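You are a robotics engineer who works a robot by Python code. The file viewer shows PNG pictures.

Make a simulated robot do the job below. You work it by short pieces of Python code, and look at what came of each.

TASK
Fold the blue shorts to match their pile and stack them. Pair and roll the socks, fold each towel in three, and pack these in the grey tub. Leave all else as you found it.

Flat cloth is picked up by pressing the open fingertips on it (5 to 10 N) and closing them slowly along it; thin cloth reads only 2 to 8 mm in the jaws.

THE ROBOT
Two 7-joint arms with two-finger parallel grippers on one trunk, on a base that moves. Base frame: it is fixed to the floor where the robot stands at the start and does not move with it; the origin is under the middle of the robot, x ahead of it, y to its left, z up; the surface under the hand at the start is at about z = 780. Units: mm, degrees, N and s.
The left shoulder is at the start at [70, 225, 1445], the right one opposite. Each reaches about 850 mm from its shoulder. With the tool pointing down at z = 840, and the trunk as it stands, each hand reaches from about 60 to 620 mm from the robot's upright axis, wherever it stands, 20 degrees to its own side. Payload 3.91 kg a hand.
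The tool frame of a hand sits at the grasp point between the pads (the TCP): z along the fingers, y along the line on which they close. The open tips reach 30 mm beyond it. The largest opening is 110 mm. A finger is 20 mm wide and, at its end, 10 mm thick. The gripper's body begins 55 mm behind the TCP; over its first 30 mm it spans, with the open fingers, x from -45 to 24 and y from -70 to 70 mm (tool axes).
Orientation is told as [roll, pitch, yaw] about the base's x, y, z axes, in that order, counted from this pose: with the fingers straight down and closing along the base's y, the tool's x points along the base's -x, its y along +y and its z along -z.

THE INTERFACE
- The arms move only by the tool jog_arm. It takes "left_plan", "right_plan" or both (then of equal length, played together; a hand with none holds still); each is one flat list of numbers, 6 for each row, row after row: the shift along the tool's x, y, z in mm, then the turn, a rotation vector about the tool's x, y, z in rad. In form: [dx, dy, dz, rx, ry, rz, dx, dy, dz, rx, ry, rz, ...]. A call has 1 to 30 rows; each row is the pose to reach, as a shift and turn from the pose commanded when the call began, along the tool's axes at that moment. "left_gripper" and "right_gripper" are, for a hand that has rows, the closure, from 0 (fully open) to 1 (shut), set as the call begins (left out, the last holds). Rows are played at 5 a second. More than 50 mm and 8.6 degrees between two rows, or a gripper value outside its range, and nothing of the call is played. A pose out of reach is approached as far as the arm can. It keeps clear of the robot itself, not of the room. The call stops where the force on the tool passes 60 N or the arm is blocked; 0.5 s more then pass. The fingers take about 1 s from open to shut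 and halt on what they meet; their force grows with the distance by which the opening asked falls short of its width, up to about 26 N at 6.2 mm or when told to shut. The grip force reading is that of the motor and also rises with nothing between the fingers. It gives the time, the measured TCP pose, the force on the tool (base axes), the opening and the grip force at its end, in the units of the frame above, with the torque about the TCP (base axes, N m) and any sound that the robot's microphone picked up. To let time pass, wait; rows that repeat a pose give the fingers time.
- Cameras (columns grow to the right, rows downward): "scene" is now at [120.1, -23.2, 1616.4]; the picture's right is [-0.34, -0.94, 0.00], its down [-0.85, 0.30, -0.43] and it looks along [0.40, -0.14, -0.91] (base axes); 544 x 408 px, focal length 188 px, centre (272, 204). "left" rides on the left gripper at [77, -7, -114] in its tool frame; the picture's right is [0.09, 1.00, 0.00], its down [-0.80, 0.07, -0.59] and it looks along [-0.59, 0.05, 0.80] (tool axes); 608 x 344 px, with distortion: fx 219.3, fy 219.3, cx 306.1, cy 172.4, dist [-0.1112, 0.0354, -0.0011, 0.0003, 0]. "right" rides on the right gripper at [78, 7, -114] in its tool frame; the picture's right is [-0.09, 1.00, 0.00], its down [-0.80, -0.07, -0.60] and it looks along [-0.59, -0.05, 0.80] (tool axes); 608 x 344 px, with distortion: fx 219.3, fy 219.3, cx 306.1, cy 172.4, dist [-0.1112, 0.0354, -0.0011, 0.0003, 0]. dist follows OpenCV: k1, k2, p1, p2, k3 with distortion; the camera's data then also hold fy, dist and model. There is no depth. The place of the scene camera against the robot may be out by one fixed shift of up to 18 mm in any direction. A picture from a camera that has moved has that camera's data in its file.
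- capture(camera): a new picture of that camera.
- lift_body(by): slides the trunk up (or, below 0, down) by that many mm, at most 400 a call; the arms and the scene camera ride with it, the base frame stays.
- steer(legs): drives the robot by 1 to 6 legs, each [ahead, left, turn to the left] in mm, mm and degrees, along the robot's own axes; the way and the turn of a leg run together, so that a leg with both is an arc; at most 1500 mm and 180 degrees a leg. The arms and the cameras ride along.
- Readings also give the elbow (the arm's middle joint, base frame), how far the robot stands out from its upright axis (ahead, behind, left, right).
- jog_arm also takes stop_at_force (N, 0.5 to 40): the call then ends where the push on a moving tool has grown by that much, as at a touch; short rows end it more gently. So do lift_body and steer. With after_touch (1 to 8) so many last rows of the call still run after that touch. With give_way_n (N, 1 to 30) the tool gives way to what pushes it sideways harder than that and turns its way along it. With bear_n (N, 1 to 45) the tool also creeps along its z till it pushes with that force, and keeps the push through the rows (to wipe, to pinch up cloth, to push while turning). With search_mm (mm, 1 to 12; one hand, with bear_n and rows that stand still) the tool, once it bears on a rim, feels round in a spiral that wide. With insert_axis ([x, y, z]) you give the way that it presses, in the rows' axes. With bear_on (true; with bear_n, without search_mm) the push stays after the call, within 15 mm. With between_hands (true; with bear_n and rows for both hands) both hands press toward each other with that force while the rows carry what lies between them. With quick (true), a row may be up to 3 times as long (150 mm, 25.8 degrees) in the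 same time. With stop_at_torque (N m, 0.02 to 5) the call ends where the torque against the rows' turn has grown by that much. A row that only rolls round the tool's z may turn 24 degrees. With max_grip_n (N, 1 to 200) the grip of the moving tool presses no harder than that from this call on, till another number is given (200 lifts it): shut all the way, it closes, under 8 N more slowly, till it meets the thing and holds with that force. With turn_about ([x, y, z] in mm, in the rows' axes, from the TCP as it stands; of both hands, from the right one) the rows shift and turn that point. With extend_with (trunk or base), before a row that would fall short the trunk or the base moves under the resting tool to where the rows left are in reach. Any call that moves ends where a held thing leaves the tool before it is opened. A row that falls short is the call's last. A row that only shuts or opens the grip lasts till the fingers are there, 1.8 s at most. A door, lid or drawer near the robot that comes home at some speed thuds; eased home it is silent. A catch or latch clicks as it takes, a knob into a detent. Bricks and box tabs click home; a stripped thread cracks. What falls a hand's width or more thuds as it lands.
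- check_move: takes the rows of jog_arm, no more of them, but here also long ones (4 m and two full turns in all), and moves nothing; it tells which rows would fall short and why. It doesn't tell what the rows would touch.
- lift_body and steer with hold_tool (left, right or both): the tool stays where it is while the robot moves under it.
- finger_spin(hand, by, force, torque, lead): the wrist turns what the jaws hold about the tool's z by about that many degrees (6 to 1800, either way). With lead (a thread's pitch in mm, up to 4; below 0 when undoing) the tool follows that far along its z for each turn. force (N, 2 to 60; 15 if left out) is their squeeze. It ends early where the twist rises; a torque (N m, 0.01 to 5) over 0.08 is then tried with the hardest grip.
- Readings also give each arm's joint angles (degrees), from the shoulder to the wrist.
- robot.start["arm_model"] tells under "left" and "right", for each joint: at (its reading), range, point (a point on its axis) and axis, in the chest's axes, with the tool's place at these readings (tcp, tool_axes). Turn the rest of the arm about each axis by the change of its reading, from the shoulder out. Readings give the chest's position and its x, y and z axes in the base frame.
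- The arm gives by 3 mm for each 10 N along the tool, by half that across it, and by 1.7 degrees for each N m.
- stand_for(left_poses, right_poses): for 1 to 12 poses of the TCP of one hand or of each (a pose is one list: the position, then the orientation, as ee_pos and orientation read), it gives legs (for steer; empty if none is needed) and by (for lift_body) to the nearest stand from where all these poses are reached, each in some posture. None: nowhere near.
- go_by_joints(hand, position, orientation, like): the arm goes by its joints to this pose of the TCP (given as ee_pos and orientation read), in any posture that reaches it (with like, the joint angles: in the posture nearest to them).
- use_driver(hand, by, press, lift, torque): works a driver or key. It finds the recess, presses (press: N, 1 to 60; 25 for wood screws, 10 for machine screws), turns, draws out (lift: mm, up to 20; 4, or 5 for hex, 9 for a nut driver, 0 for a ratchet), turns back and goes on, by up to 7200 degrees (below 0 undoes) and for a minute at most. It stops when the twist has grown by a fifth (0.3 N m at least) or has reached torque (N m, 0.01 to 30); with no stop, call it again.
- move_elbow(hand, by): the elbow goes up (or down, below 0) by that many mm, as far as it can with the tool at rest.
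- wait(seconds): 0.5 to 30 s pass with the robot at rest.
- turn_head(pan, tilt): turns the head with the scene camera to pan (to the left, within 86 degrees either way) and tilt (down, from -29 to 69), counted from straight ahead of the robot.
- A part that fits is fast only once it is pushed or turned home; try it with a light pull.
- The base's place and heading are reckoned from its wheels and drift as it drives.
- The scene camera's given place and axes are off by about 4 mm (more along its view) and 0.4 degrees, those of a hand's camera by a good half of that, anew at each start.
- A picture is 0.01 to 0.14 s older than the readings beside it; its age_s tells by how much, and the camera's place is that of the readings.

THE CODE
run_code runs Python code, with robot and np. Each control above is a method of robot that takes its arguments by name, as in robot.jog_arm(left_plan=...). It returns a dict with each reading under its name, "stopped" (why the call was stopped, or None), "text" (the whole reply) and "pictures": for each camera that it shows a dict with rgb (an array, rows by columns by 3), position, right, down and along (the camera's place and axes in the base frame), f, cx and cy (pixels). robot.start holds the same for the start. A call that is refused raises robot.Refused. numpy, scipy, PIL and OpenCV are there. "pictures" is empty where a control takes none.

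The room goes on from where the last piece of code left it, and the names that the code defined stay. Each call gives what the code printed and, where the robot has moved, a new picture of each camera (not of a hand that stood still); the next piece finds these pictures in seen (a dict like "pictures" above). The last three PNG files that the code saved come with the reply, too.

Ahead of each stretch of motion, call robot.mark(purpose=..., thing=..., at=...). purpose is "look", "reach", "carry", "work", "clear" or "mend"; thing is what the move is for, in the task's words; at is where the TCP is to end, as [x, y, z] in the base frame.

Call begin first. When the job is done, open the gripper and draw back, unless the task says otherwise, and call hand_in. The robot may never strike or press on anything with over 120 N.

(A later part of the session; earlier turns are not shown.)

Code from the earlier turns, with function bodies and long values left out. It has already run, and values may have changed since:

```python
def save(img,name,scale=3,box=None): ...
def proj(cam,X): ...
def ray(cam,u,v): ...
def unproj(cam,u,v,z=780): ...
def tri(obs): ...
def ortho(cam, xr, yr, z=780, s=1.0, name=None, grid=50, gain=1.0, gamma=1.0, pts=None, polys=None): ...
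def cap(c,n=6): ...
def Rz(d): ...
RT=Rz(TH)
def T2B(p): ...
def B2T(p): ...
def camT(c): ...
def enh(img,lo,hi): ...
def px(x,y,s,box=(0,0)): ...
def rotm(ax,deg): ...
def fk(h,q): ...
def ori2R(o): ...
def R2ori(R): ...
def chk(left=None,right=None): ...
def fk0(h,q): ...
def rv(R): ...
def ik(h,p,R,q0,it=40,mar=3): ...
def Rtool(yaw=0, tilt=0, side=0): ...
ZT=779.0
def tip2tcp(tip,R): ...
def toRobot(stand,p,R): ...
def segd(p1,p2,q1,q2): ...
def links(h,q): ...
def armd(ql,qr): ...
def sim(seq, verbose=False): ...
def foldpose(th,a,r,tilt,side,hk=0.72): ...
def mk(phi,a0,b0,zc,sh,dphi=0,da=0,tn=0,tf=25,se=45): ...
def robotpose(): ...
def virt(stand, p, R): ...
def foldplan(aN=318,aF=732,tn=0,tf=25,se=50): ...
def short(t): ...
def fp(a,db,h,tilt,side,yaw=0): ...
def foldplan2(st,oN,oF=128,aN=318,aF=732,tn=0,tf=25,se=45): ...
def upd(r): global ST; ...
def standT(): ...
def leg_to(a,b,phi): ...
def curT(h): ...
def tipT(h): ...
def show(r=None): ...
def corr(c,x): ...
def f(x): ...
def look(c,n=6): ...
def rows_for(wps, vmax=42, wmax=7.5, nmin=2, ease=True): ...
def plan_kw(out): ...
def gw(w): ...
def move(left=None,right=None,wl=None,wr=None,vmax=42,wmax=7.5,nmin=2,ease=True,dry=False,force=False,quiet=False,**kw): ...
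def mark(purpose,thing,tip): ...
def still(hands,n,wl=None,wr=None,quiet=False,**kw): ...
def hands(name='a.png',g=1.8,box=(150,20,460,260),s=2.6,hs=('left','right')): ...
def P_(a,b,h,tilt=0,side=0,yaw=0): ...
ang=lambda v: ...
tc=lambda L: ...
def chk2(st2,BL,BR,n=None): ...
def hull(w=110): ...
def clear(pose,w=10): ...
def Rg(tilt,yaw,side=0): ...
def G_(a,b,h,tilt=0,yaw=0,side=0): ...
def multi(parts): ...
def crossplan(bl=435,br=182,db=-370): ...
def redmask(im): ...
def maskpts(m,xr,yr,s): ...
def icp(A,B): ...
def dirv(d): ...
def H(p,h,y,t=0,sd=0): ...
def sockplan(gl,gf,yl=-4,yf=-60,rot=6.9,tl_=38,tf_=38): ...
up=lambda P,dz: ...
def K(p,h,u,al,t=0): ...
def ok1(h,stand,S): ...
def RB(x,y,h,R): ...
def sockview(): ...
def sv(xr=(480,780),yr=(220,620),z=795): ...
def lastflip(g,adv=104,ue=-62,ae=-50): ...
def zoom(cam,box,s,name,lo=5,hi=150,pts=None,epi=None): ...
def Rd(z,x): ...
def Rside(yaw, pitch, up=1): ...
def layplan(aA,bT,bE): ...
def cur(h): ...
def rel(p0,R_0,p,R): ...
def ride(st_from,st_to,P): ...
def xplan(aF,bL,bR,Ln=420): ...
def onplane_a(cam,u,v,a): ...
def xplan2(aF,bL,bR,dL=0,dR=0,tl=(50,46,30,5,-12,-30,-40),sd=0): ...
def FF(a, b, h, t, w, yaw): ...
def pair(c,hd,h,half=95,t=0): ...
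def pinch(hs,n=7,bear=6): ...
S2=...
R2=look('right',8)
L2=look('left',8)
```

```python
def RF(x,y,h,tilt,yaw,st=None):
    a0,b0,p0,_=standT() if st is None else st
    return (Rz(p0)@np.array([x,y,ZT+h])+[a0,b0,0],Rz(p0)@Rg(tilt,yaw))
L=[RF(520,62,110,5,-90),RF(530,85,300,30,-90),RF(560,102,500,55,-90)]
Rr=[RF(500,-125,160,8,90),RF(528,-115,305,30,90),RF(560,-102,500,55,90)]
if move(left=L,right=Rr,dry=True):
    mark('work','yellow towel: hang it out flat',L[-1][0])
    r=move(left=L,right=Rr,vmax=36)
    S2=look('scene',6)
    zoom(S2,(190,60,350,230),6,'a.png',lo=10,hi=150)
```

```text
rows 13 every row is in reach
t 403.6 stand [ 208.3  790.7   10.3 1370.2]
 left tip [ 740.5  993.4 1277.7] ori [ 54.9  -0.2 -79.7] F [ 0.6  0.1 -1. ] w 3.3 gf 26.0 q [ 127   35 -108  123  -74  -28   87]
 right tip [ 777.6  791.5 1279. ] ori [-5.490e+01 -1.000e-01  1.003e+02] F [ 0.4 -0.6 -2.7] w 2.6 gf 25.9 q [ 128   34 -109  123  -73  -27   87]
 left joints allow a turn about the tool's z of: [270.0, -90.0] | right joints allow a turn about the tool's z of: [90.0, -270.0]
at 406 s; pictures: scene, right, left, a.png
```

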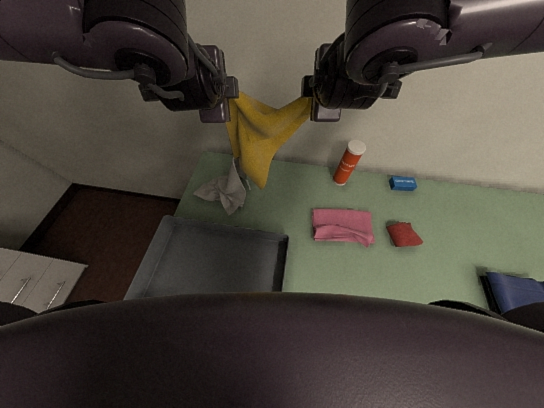

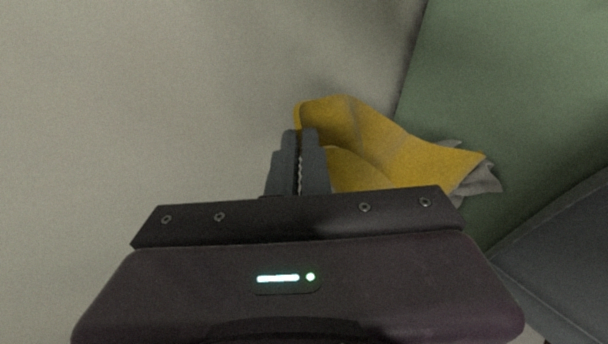

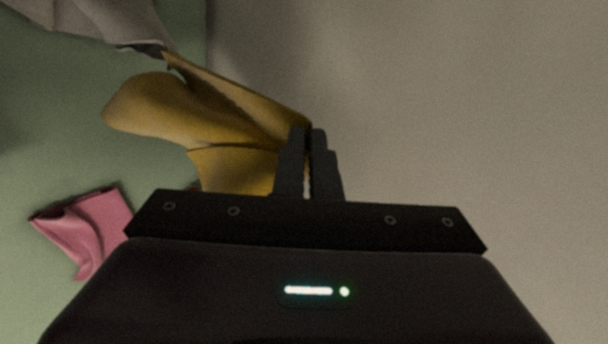

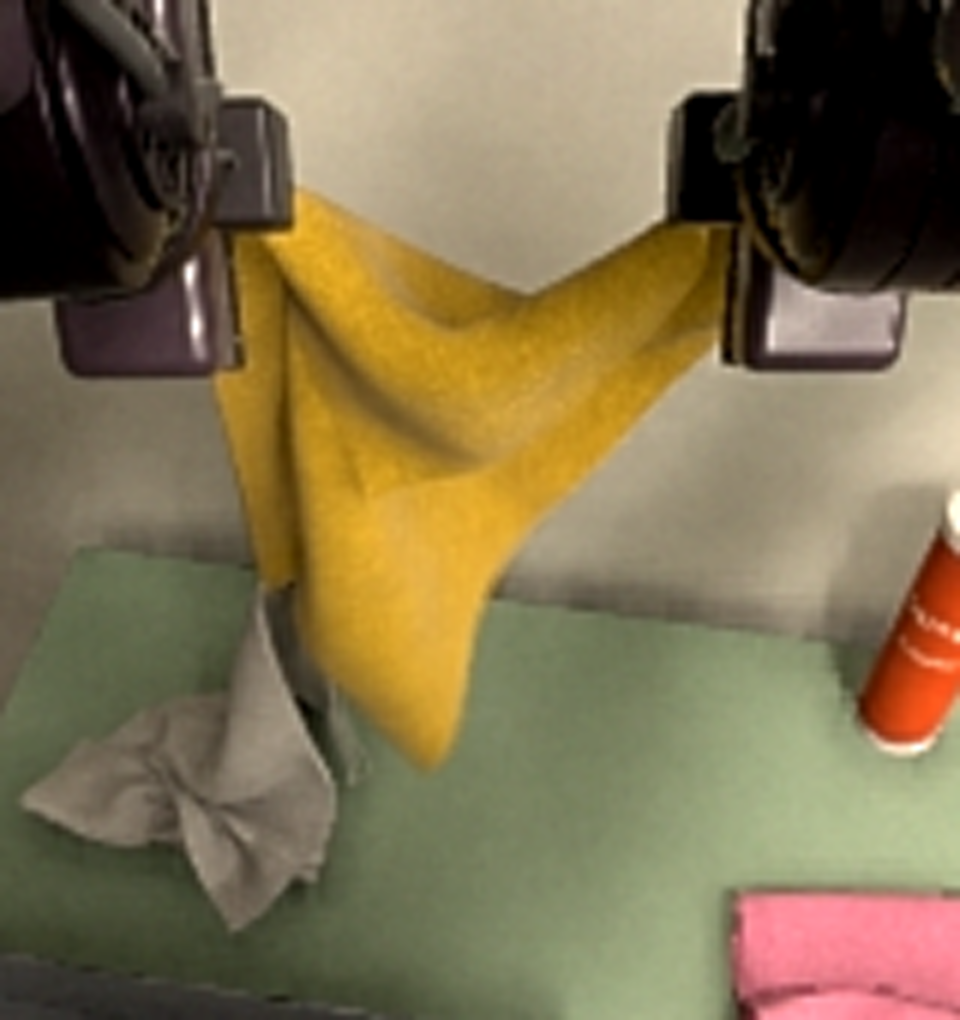

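```python
S2=look('scene',8);L2=look('left',8);R2=look('right',8)
zoom(S2,(190,80,320,222),7.5,'a.png',lo=10,hi=130)
zoom(L2,(0,0,330,215),3.8,'b.png',lo=3,hi=110)
zoom(R2,(280,80,520,215),5,'c.png',lo=3,hi=140)
```

```text
at 406 s; pictures: a.png, b.png, c.png
```

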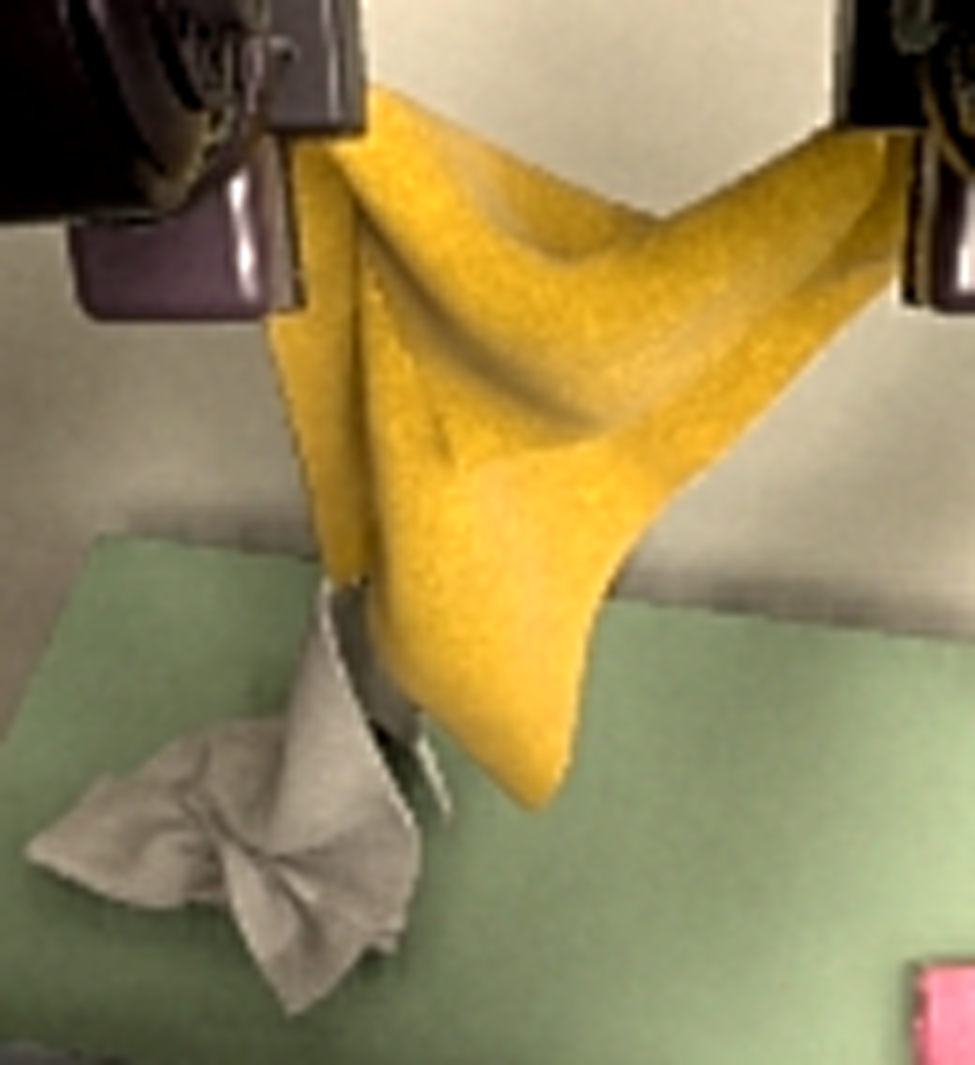

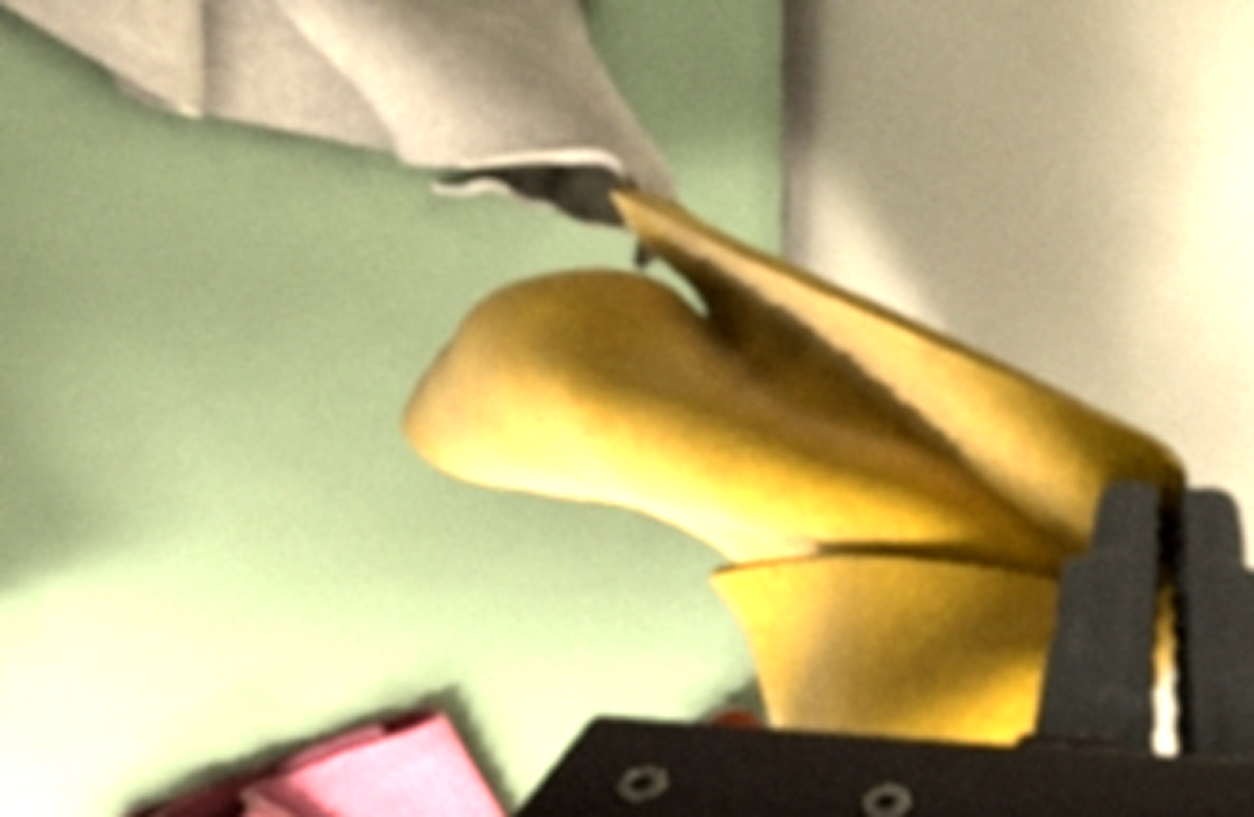

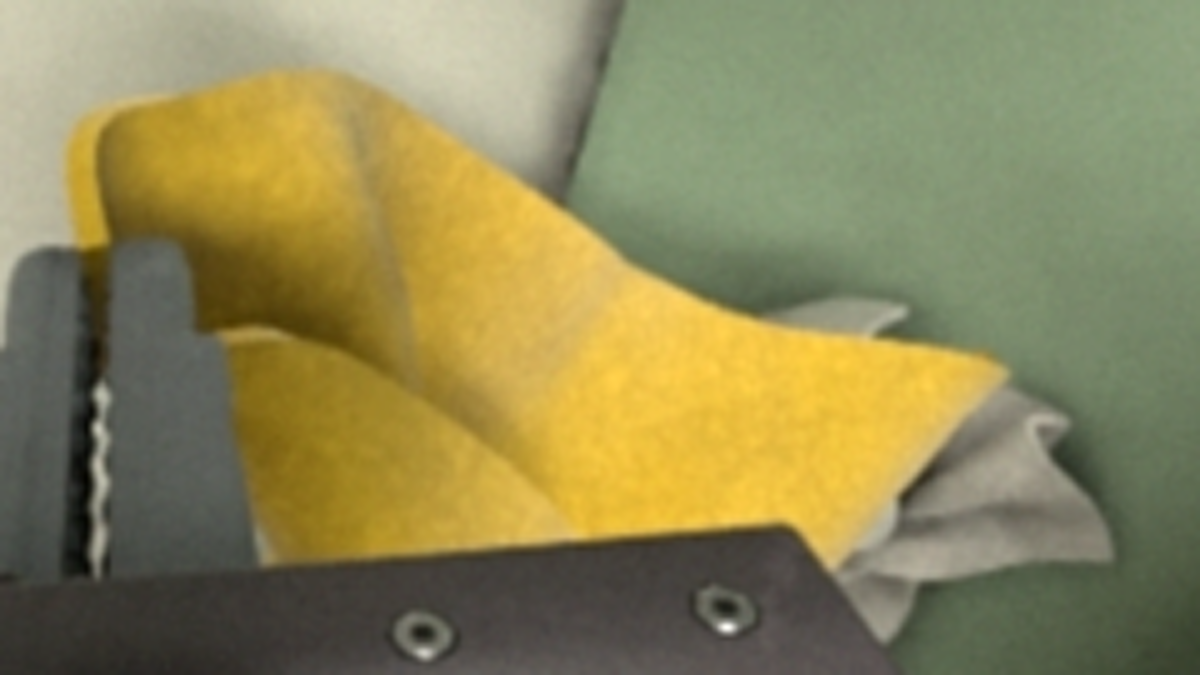

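```python
sS=lambda x,y:(S2,*px(x,y,7.5,(190,80)));sL=lambda x,y:(L2,*px(x,y,3.8,(0,0)));sR=lambda x,y:(R2,*px(x,y,5,(280,80)))
for nm,o in (('D',[sS(455,467),sL(713,572)]),('R',[sS(335,583),sL(612,190)]),('Q',[sS(540,808),sL(403,425),sR(1008,373)])):
    X,e=tri(o);print(nm,X.round(),e,np.linalg.norm(X-tipT('left')).round(),np.linalg.norm(X-tipT('right')).round())
ortho(S2,(600,1000),(880,1300),786,2.6,'a.png',50,2.4,0.9)
```

```text
D [ 714.  946. 1160.] [array([-0.1,  0.1]), array([0.3, 0.1])] 129.0 205.0
R [ 754. 1027. 1036.] [array([-0.2,  0.2]), array([0.9, 0.7])] 244.0 339.0
Q [711. 925. 933.] [array([-0.1,  0.5]), array([2.3, 0.4]), array([0.4, 0.5])] 352.0 376.0
at 406 s; pictures: a.png
```

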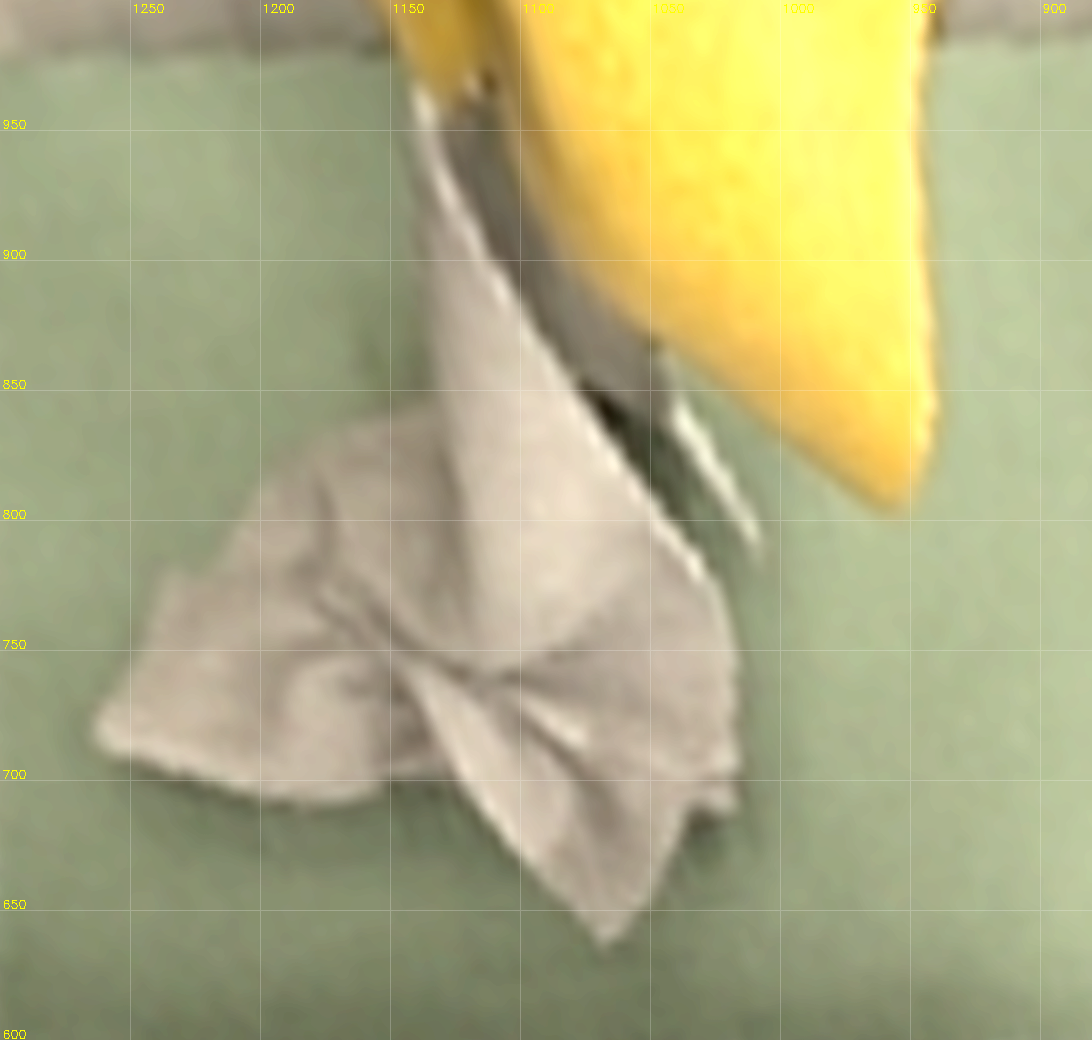

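```python
mark('mend','yellow towel: shake the white one off',tipT('left'))
def rows_abs(h,poses):
    p0,R_0=cur(h);out=[]
    for tip,R in poses:
        p=T2B(tip2tcp(np.array(tip,float),R));out+=rel(p0,R_0,p,RT@R)
    return [float(x) for x in out]
seq=[(0,-40),(0,-85),(0,-100),(-45,35),(-50,45),(-50,45)]
Lp=[RF(560,102+dy,500+dz,55,-90) for dy,dz in seq];Rp=[RF(560,-102+dy,500+dz,55,90) for dy,dz in seq]
print(np.round(rows_abs('left',Lp),2)[:12])
t=robot.check_move(left_plan=rows_abs('left',Lp),right_plan=rows_abs('right',Rp))['text'];print(t)
if 'every row' in t:
    r=upd(robot.jog_arm(left_plan=rows_abs('left',Lp),right_plan=rows_abs('right',Rp),quick=True));show(r)
    S2=look('scene',4)
    zoom(S2,(190,60,350,230),6,'a.png',lo=10,hi=150)
```

```text
[ -2.21 -31.7   22.38  -0.     0.     0.    -2.06 -68.52  48.25  -0.
   0.     0.  ]
every row is in reach
t 408.5 stand [ 208.3  790.7   10.3 1370.1]
 left tip [ 752.4  942.8 1322. ] ori [ 54.8  -0.2 -79.7] F [ 0.3 -0.  -4. ] w 3.3 gf 25.9 q [ 131   24 -104  115  -78  -20   90]
 right tip [ 788.   742.6 1323.6] ori [-5.520e+01  1.000e-01  1.004e+02] F [ 1.2 -1.2 -2.4] w 2.6 gf 26.0 q [ 134   45 -108  125  -72  -21   77]
 left joints allow a turn about the tool's z of: [280.0, -80.0] | right joints allow a turn about the tool's z of: [100.0, -260.0]
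at 410 s; pictures: scene, right, left, a.png
```

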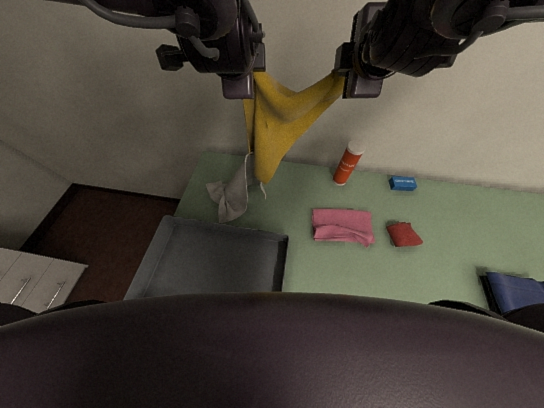

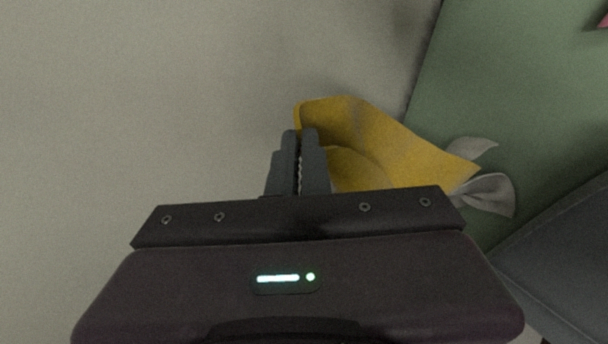

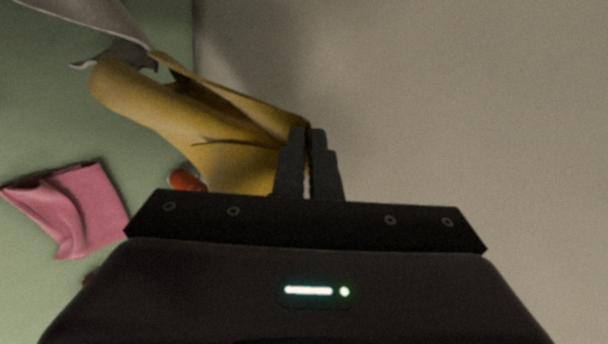

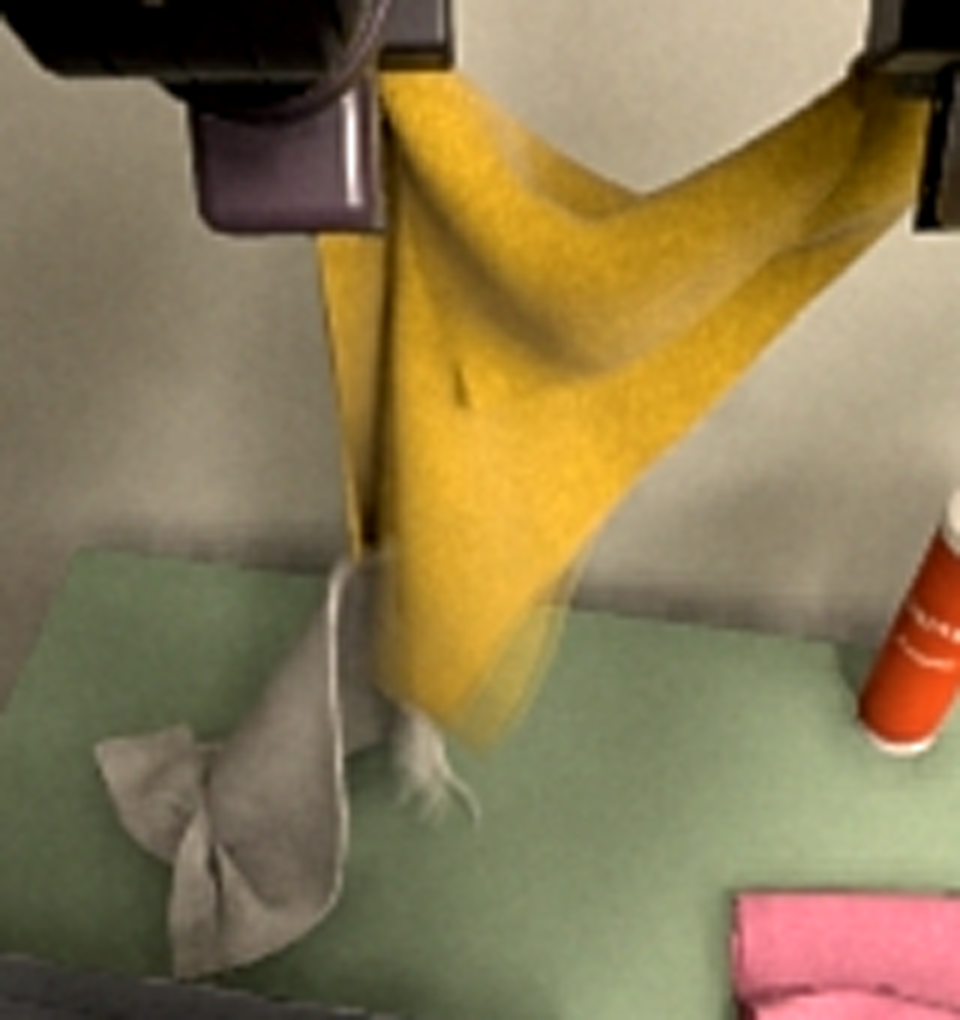

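```python
mark('mend','white towel: hold it down',[760,1040,790])
L=[RF(575,50,400,40,-90),RF(580,10,235,20,-90)]
Rr=[RF(565,-150,470,45,90),RF(560,-150,385,32,90)]
L2_=[RF(560,70,215,10,-90),RF(555,150,130,0,-90)]
if move(left=L+L2_,right=Rr+[Rr[-1]]*2,dry=True):
    r=move(left=L,right=Rr,vmax=38,quiet=True)
    still(['left'],1,wl=30,quiet=True)
    r=move(left=L2_,wl=16)
    S2=look('scene',6);L2=look('left',6)
    zoom(S2,(170,90,350,240),6,'a.png',lo=10,hi=150)
    ortho(L2,(600,960),(880,1240),788,2.8,'b.png',50,2.4,0.9)
```

```text
rows 13 every row is in reach
t 418.6 stand [ 208.3  790.7   10.3 1370. ]
 left tip [ 728.  1037.1  909.3] ori [  0.1   0.1 -79.9] F [-1.   0.2 -1.7] w 16.5 gf 0.0 q [  90   18 -126   69  -56   12   54]
 right tip [ 784.7  742.6 1164.8] ori [-3.200e+01 -1.000e-01  1.003e+02] F [ 0.3 -0.6 -2.7] w 2.6 gf 26.3 q [ 120   40 -115  114  -66  -12   72]
 left joints allow a turn about the tool's z of: [240.0, -140.0]
at 421 s; pictures: scene, right, left, a.png, b.png
```

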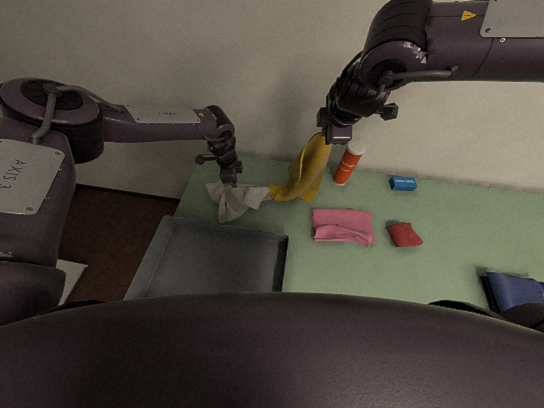

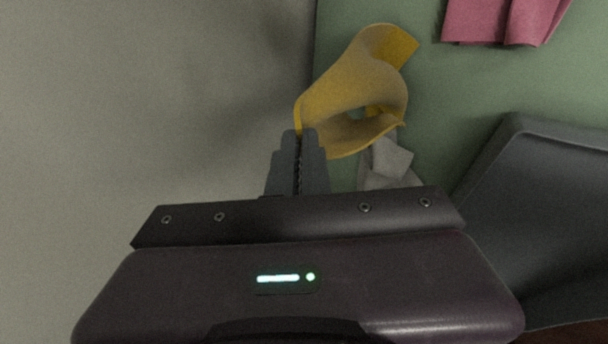

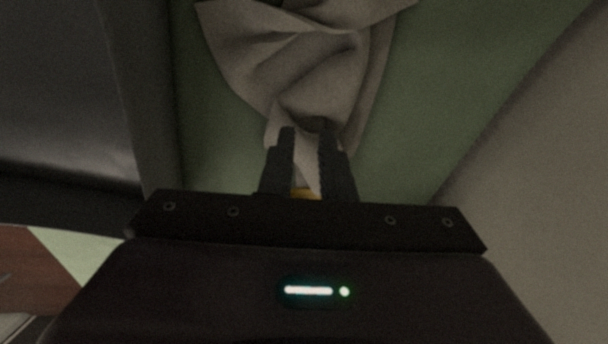

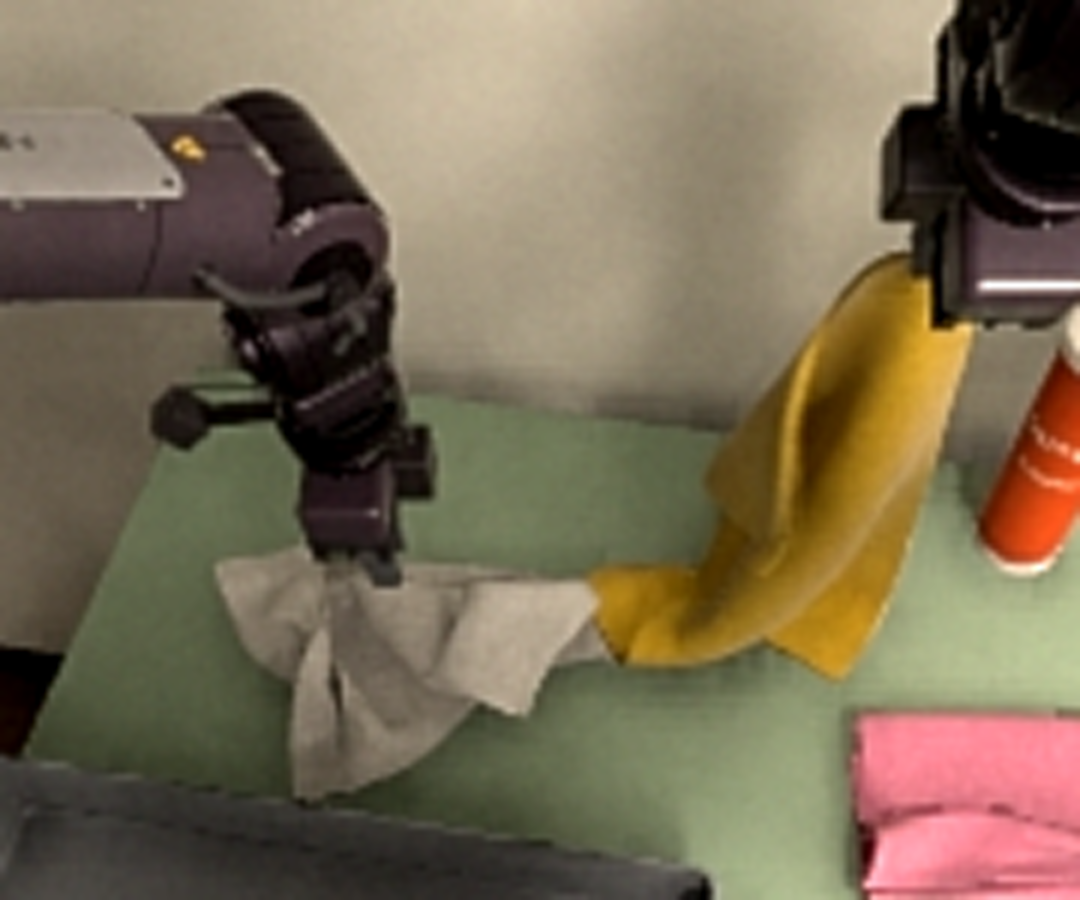

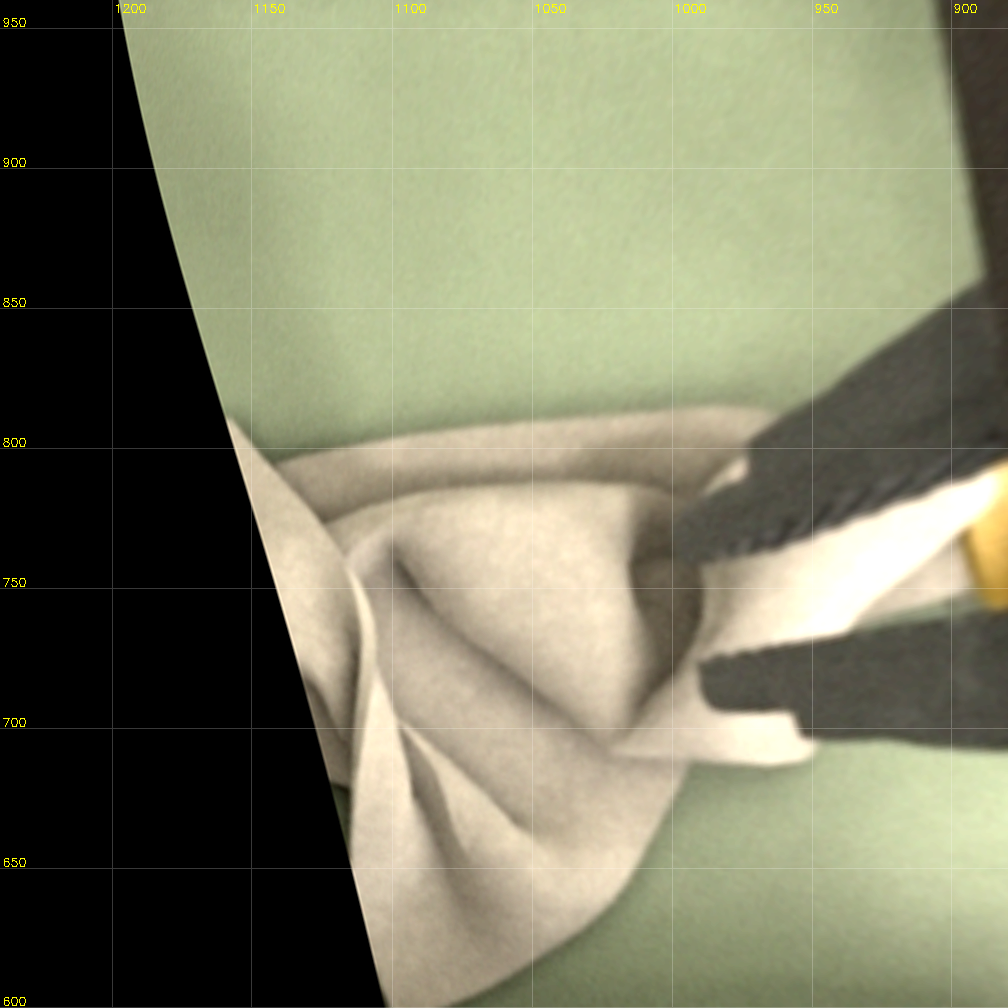

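```python
r=move(left=[H((762,975),60,-85),H((768,960),16,-88)],vmax=30,quiet=True)
r=still(['left'],4,bear_n=11,bear_on=True)
mark('mend','yellow towel: pull it free',[770,690,1270])
Rr=[RF(545,-180,430,36,90),RF(535,-205,480,42,90)]
print([np.linalg.norm(p[0]-[790,890,784]).round() for p in Rr])
r=move(right=Rr,vmax=14)
S2=look('scene',6)
zoom(S2,(190,70,370,240),6,'a.png',lo=10,hi=150)
```

```text
t 426.2 stand [ 208.2  790.8   10.3 1370.8]
 left tip [771.6 959.1 793.9] ori [ -0.2   0.2 -87.8] F [-2.8  0.4  9.6] w 15.8 gf 0.4 q [ 56 -10 -36   4 -39 -50 -37]
 right tip [ 784.   742.1 1165. ] ori [-3.200e+01 -1.000e-01  1.003e+02] F [ 0.6 -2.4 -3.1] w 2.6 gf 26.2 q [ 119   40 -115  114  -66  -12   71]
 left joints allow a turn about the tool's z of: [130.0, -210.0]
[np.float64(461.0), np.float64(518.0)]
t 428.4 stand [ 208.2  790.8   10.3 1369.9]
 left tip [771.6 959.2 793.7] ori [ -0.2   0.3 -87.8] F [-2.6 -0.6 10.7] w 15.8 gf 0.7 q [ 56 -10 -36   4 -39 -50 -37]
 right tip [ 770.4  685.4 1259.4] ori [-41.9   0.3 100.3] F [ 1.8 -0.1 -4. ] w 2.6 gf 25.8 q [ 132   55 -112  126  -72  -13   68]
 right joints allow a turn about the tool's z of: [100.0, -240.0]
at 431 s; pictures: scene, right, left, a.png
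```

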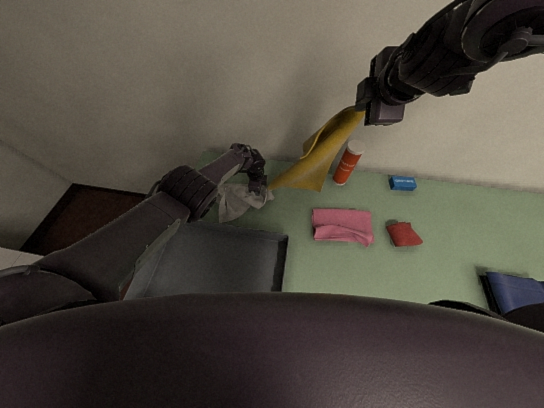

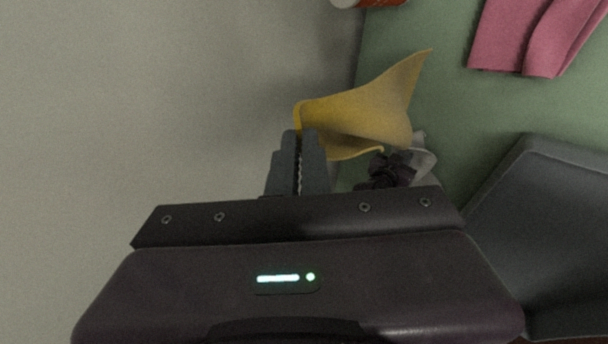

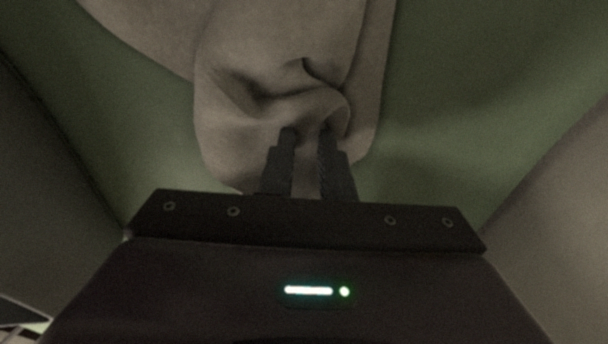

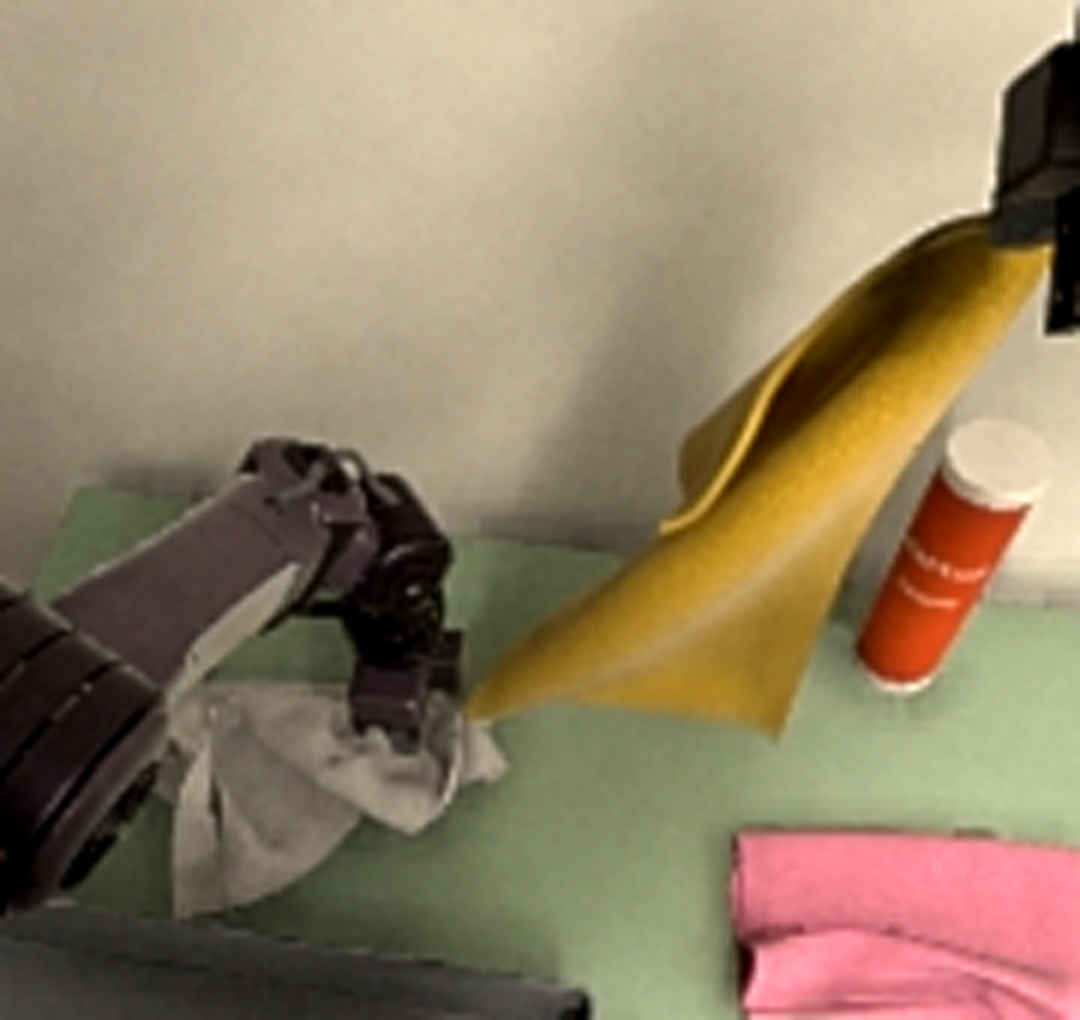

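```python
Rr=[([755,725,ZT+530],Rz(10)@Rg(50,90)),([750,740,ZT+568],Rz(10)@Rg(56,90))]
print([np.linalg.norm(np.array(p[0])-[770,950,789]).round() for p in Rr])
if move(right=Rr,vmax=12,dry=True):
    r=move(right=Rr,vmax=12)
    S2=look('scene',3)
    zoom(S2,(190,50,370,240),5.5,'a.png',lo=10,hi=150)
```

```text
[np.float64(567.0), np.float64(597.0)]
rows 10 every row is in reach
t 434.5 stand [ 208.2  790.8   10.3 1370.9]
 left tip [771.7 958.5 794.2] ori [ -0.2   0.1 -87.9] F [-1.5 -0.2 11.9] w 15.8 gf 0.7 q [ 56 -10 -35   4 -39 -50 -38]
 right tip [ 750.7  740.3 1346.8] ori [-5.600e+01 -1.000e-01  1.001e+02] F [ 1.   0.8 -7.9] w 2.6 gf 26.1 q [ 146   44 -112  130  -73  -15   85]
 right joints allow a turn about the tool's z of: [90.0, -260.0]
at 436 s; pictures: scene, right, a.png
```

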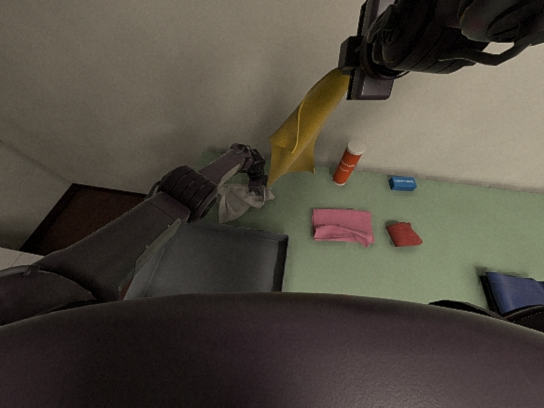

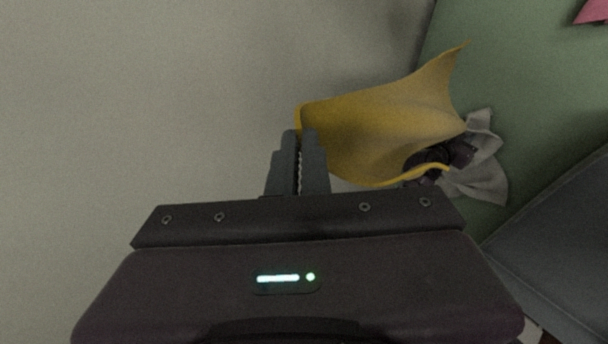

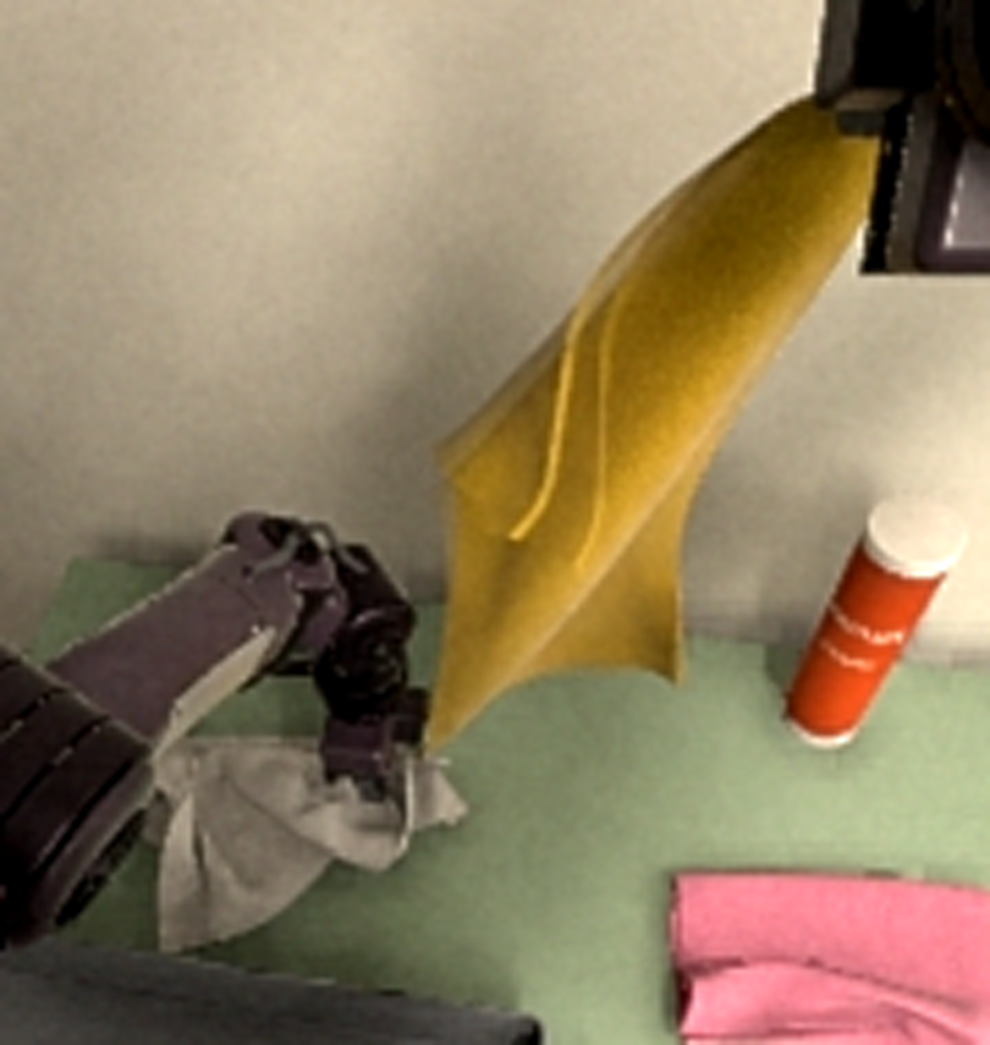

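```python
Rr=[([752,712,ZT+606],Rz(10)@Rg(62,90))]
print([np.linalg.norm(np.array(p[0])-[770,950,789]).round() for p in Rr])
if move(right=Rr,vmax=8,dry=True):
    r=move(right=Rr,vmax=8)
    S2=look('scene',1)
    zoom(S2,(190,40,370,240),5,'a.png',lo=10,hi=150)
```

```text
[np.float64(642.0)]
rows 7 every row is in reach
t 441.1 stand [ 208.3  790.7   10.2 1370.9]
 left tip [772.3 957.  795. ] ori [  0.   -0.1 -88. ] F [-1.8 -1.8 10.7] w 15.4 gf 0.8 q [ 56 -10 -37   4 -41 -49 -36]
 right tip [ 751.9  711.2 1384.4] ori [-61.9  -0.2 100. ] F [  2.2   1.4 -10.2] w 2.9 gf 25.9 q [ 149   51 -111  134  -74  -17   80]
 right joints allow a turn about the tool's z of: [90.0, -250.0]
at 442 s; pictures: scene, right, a.png
```

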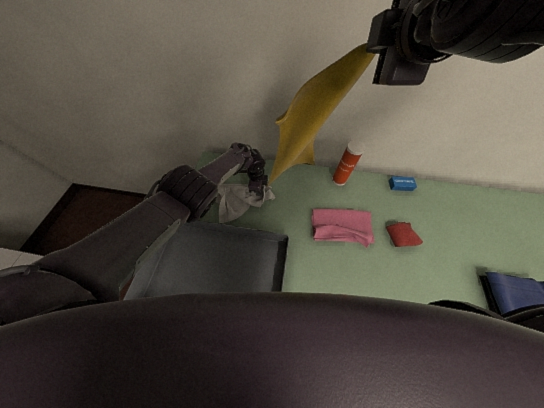

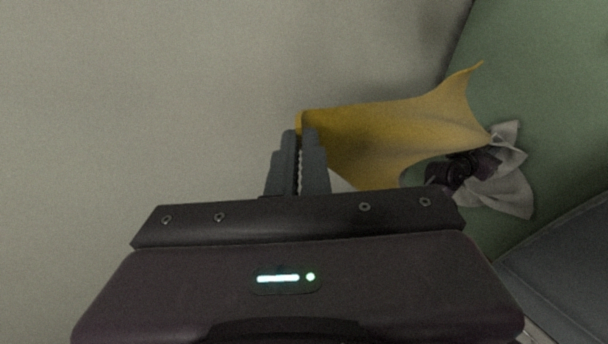

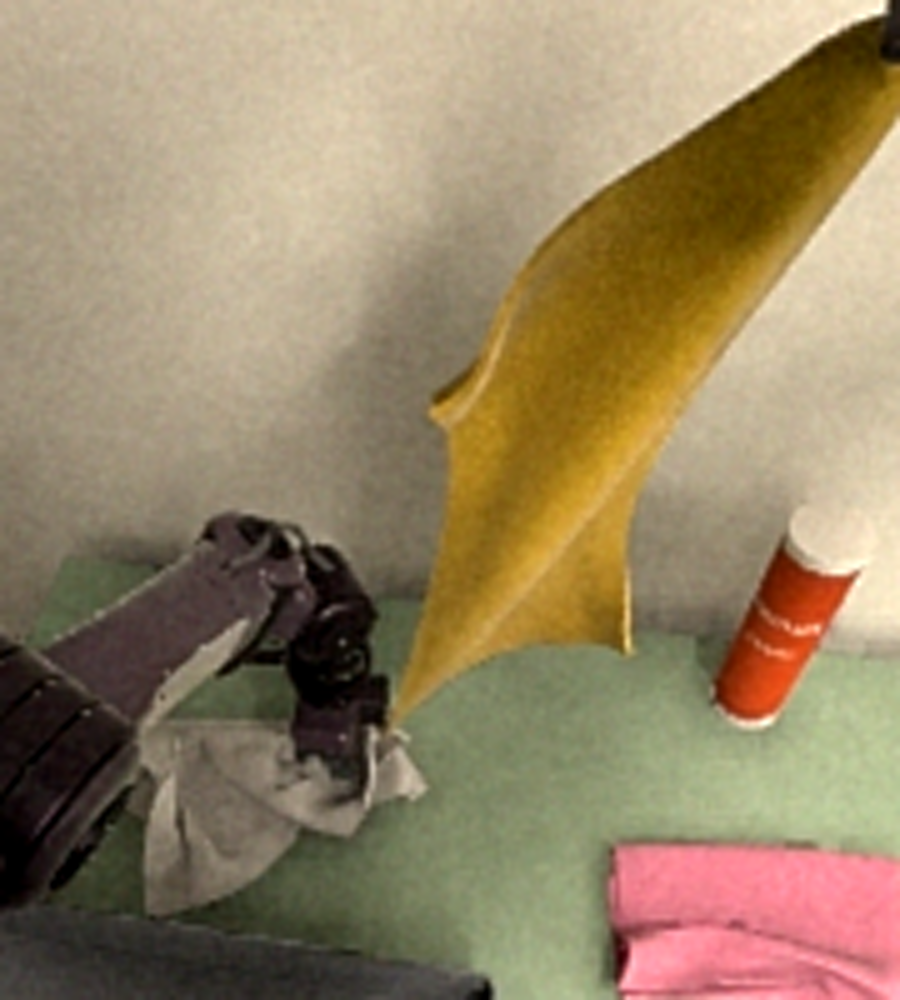

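```python
S2=look('scene',8);R2=look('right',8)
zoom(S2,(250,165,290,210),22,'a.png',lo=10,hi=130)
zoom(R2,(460,105,540,185),12,'b.png',lo=5,hi=120)
print(tri([(S2,*px(392,727,5,(190,40))),(R2,490,141)]))
show(upd(robot.wait(seconds=0.5)))
```

```text
(array([769.42771193, 910.52230758, 870.09164843]), [array([0.1, 0.1]), array([-0.3,  0.1])])
t 447.4 stand [ 208.3  790.7   10.3 1370.9]
 left tip [772.3 957.1 795. ] ori [  0.   -0.1 -88. ] F [-1.6 -2.  10.6] w 15.4 gf 0.4 q [ 56 -10 -37   4 -40 -49 -36]
 right tip [ 751.9  711.5 1384.2] ori [-61.8  -0.2  99.9] F [  2.    1.6 -10.2] w 2.9 gf 25.7 q [ 149   51 -111  134  -74  -17   80]
at 447 s; pictures: scene, a.png, b.png
```

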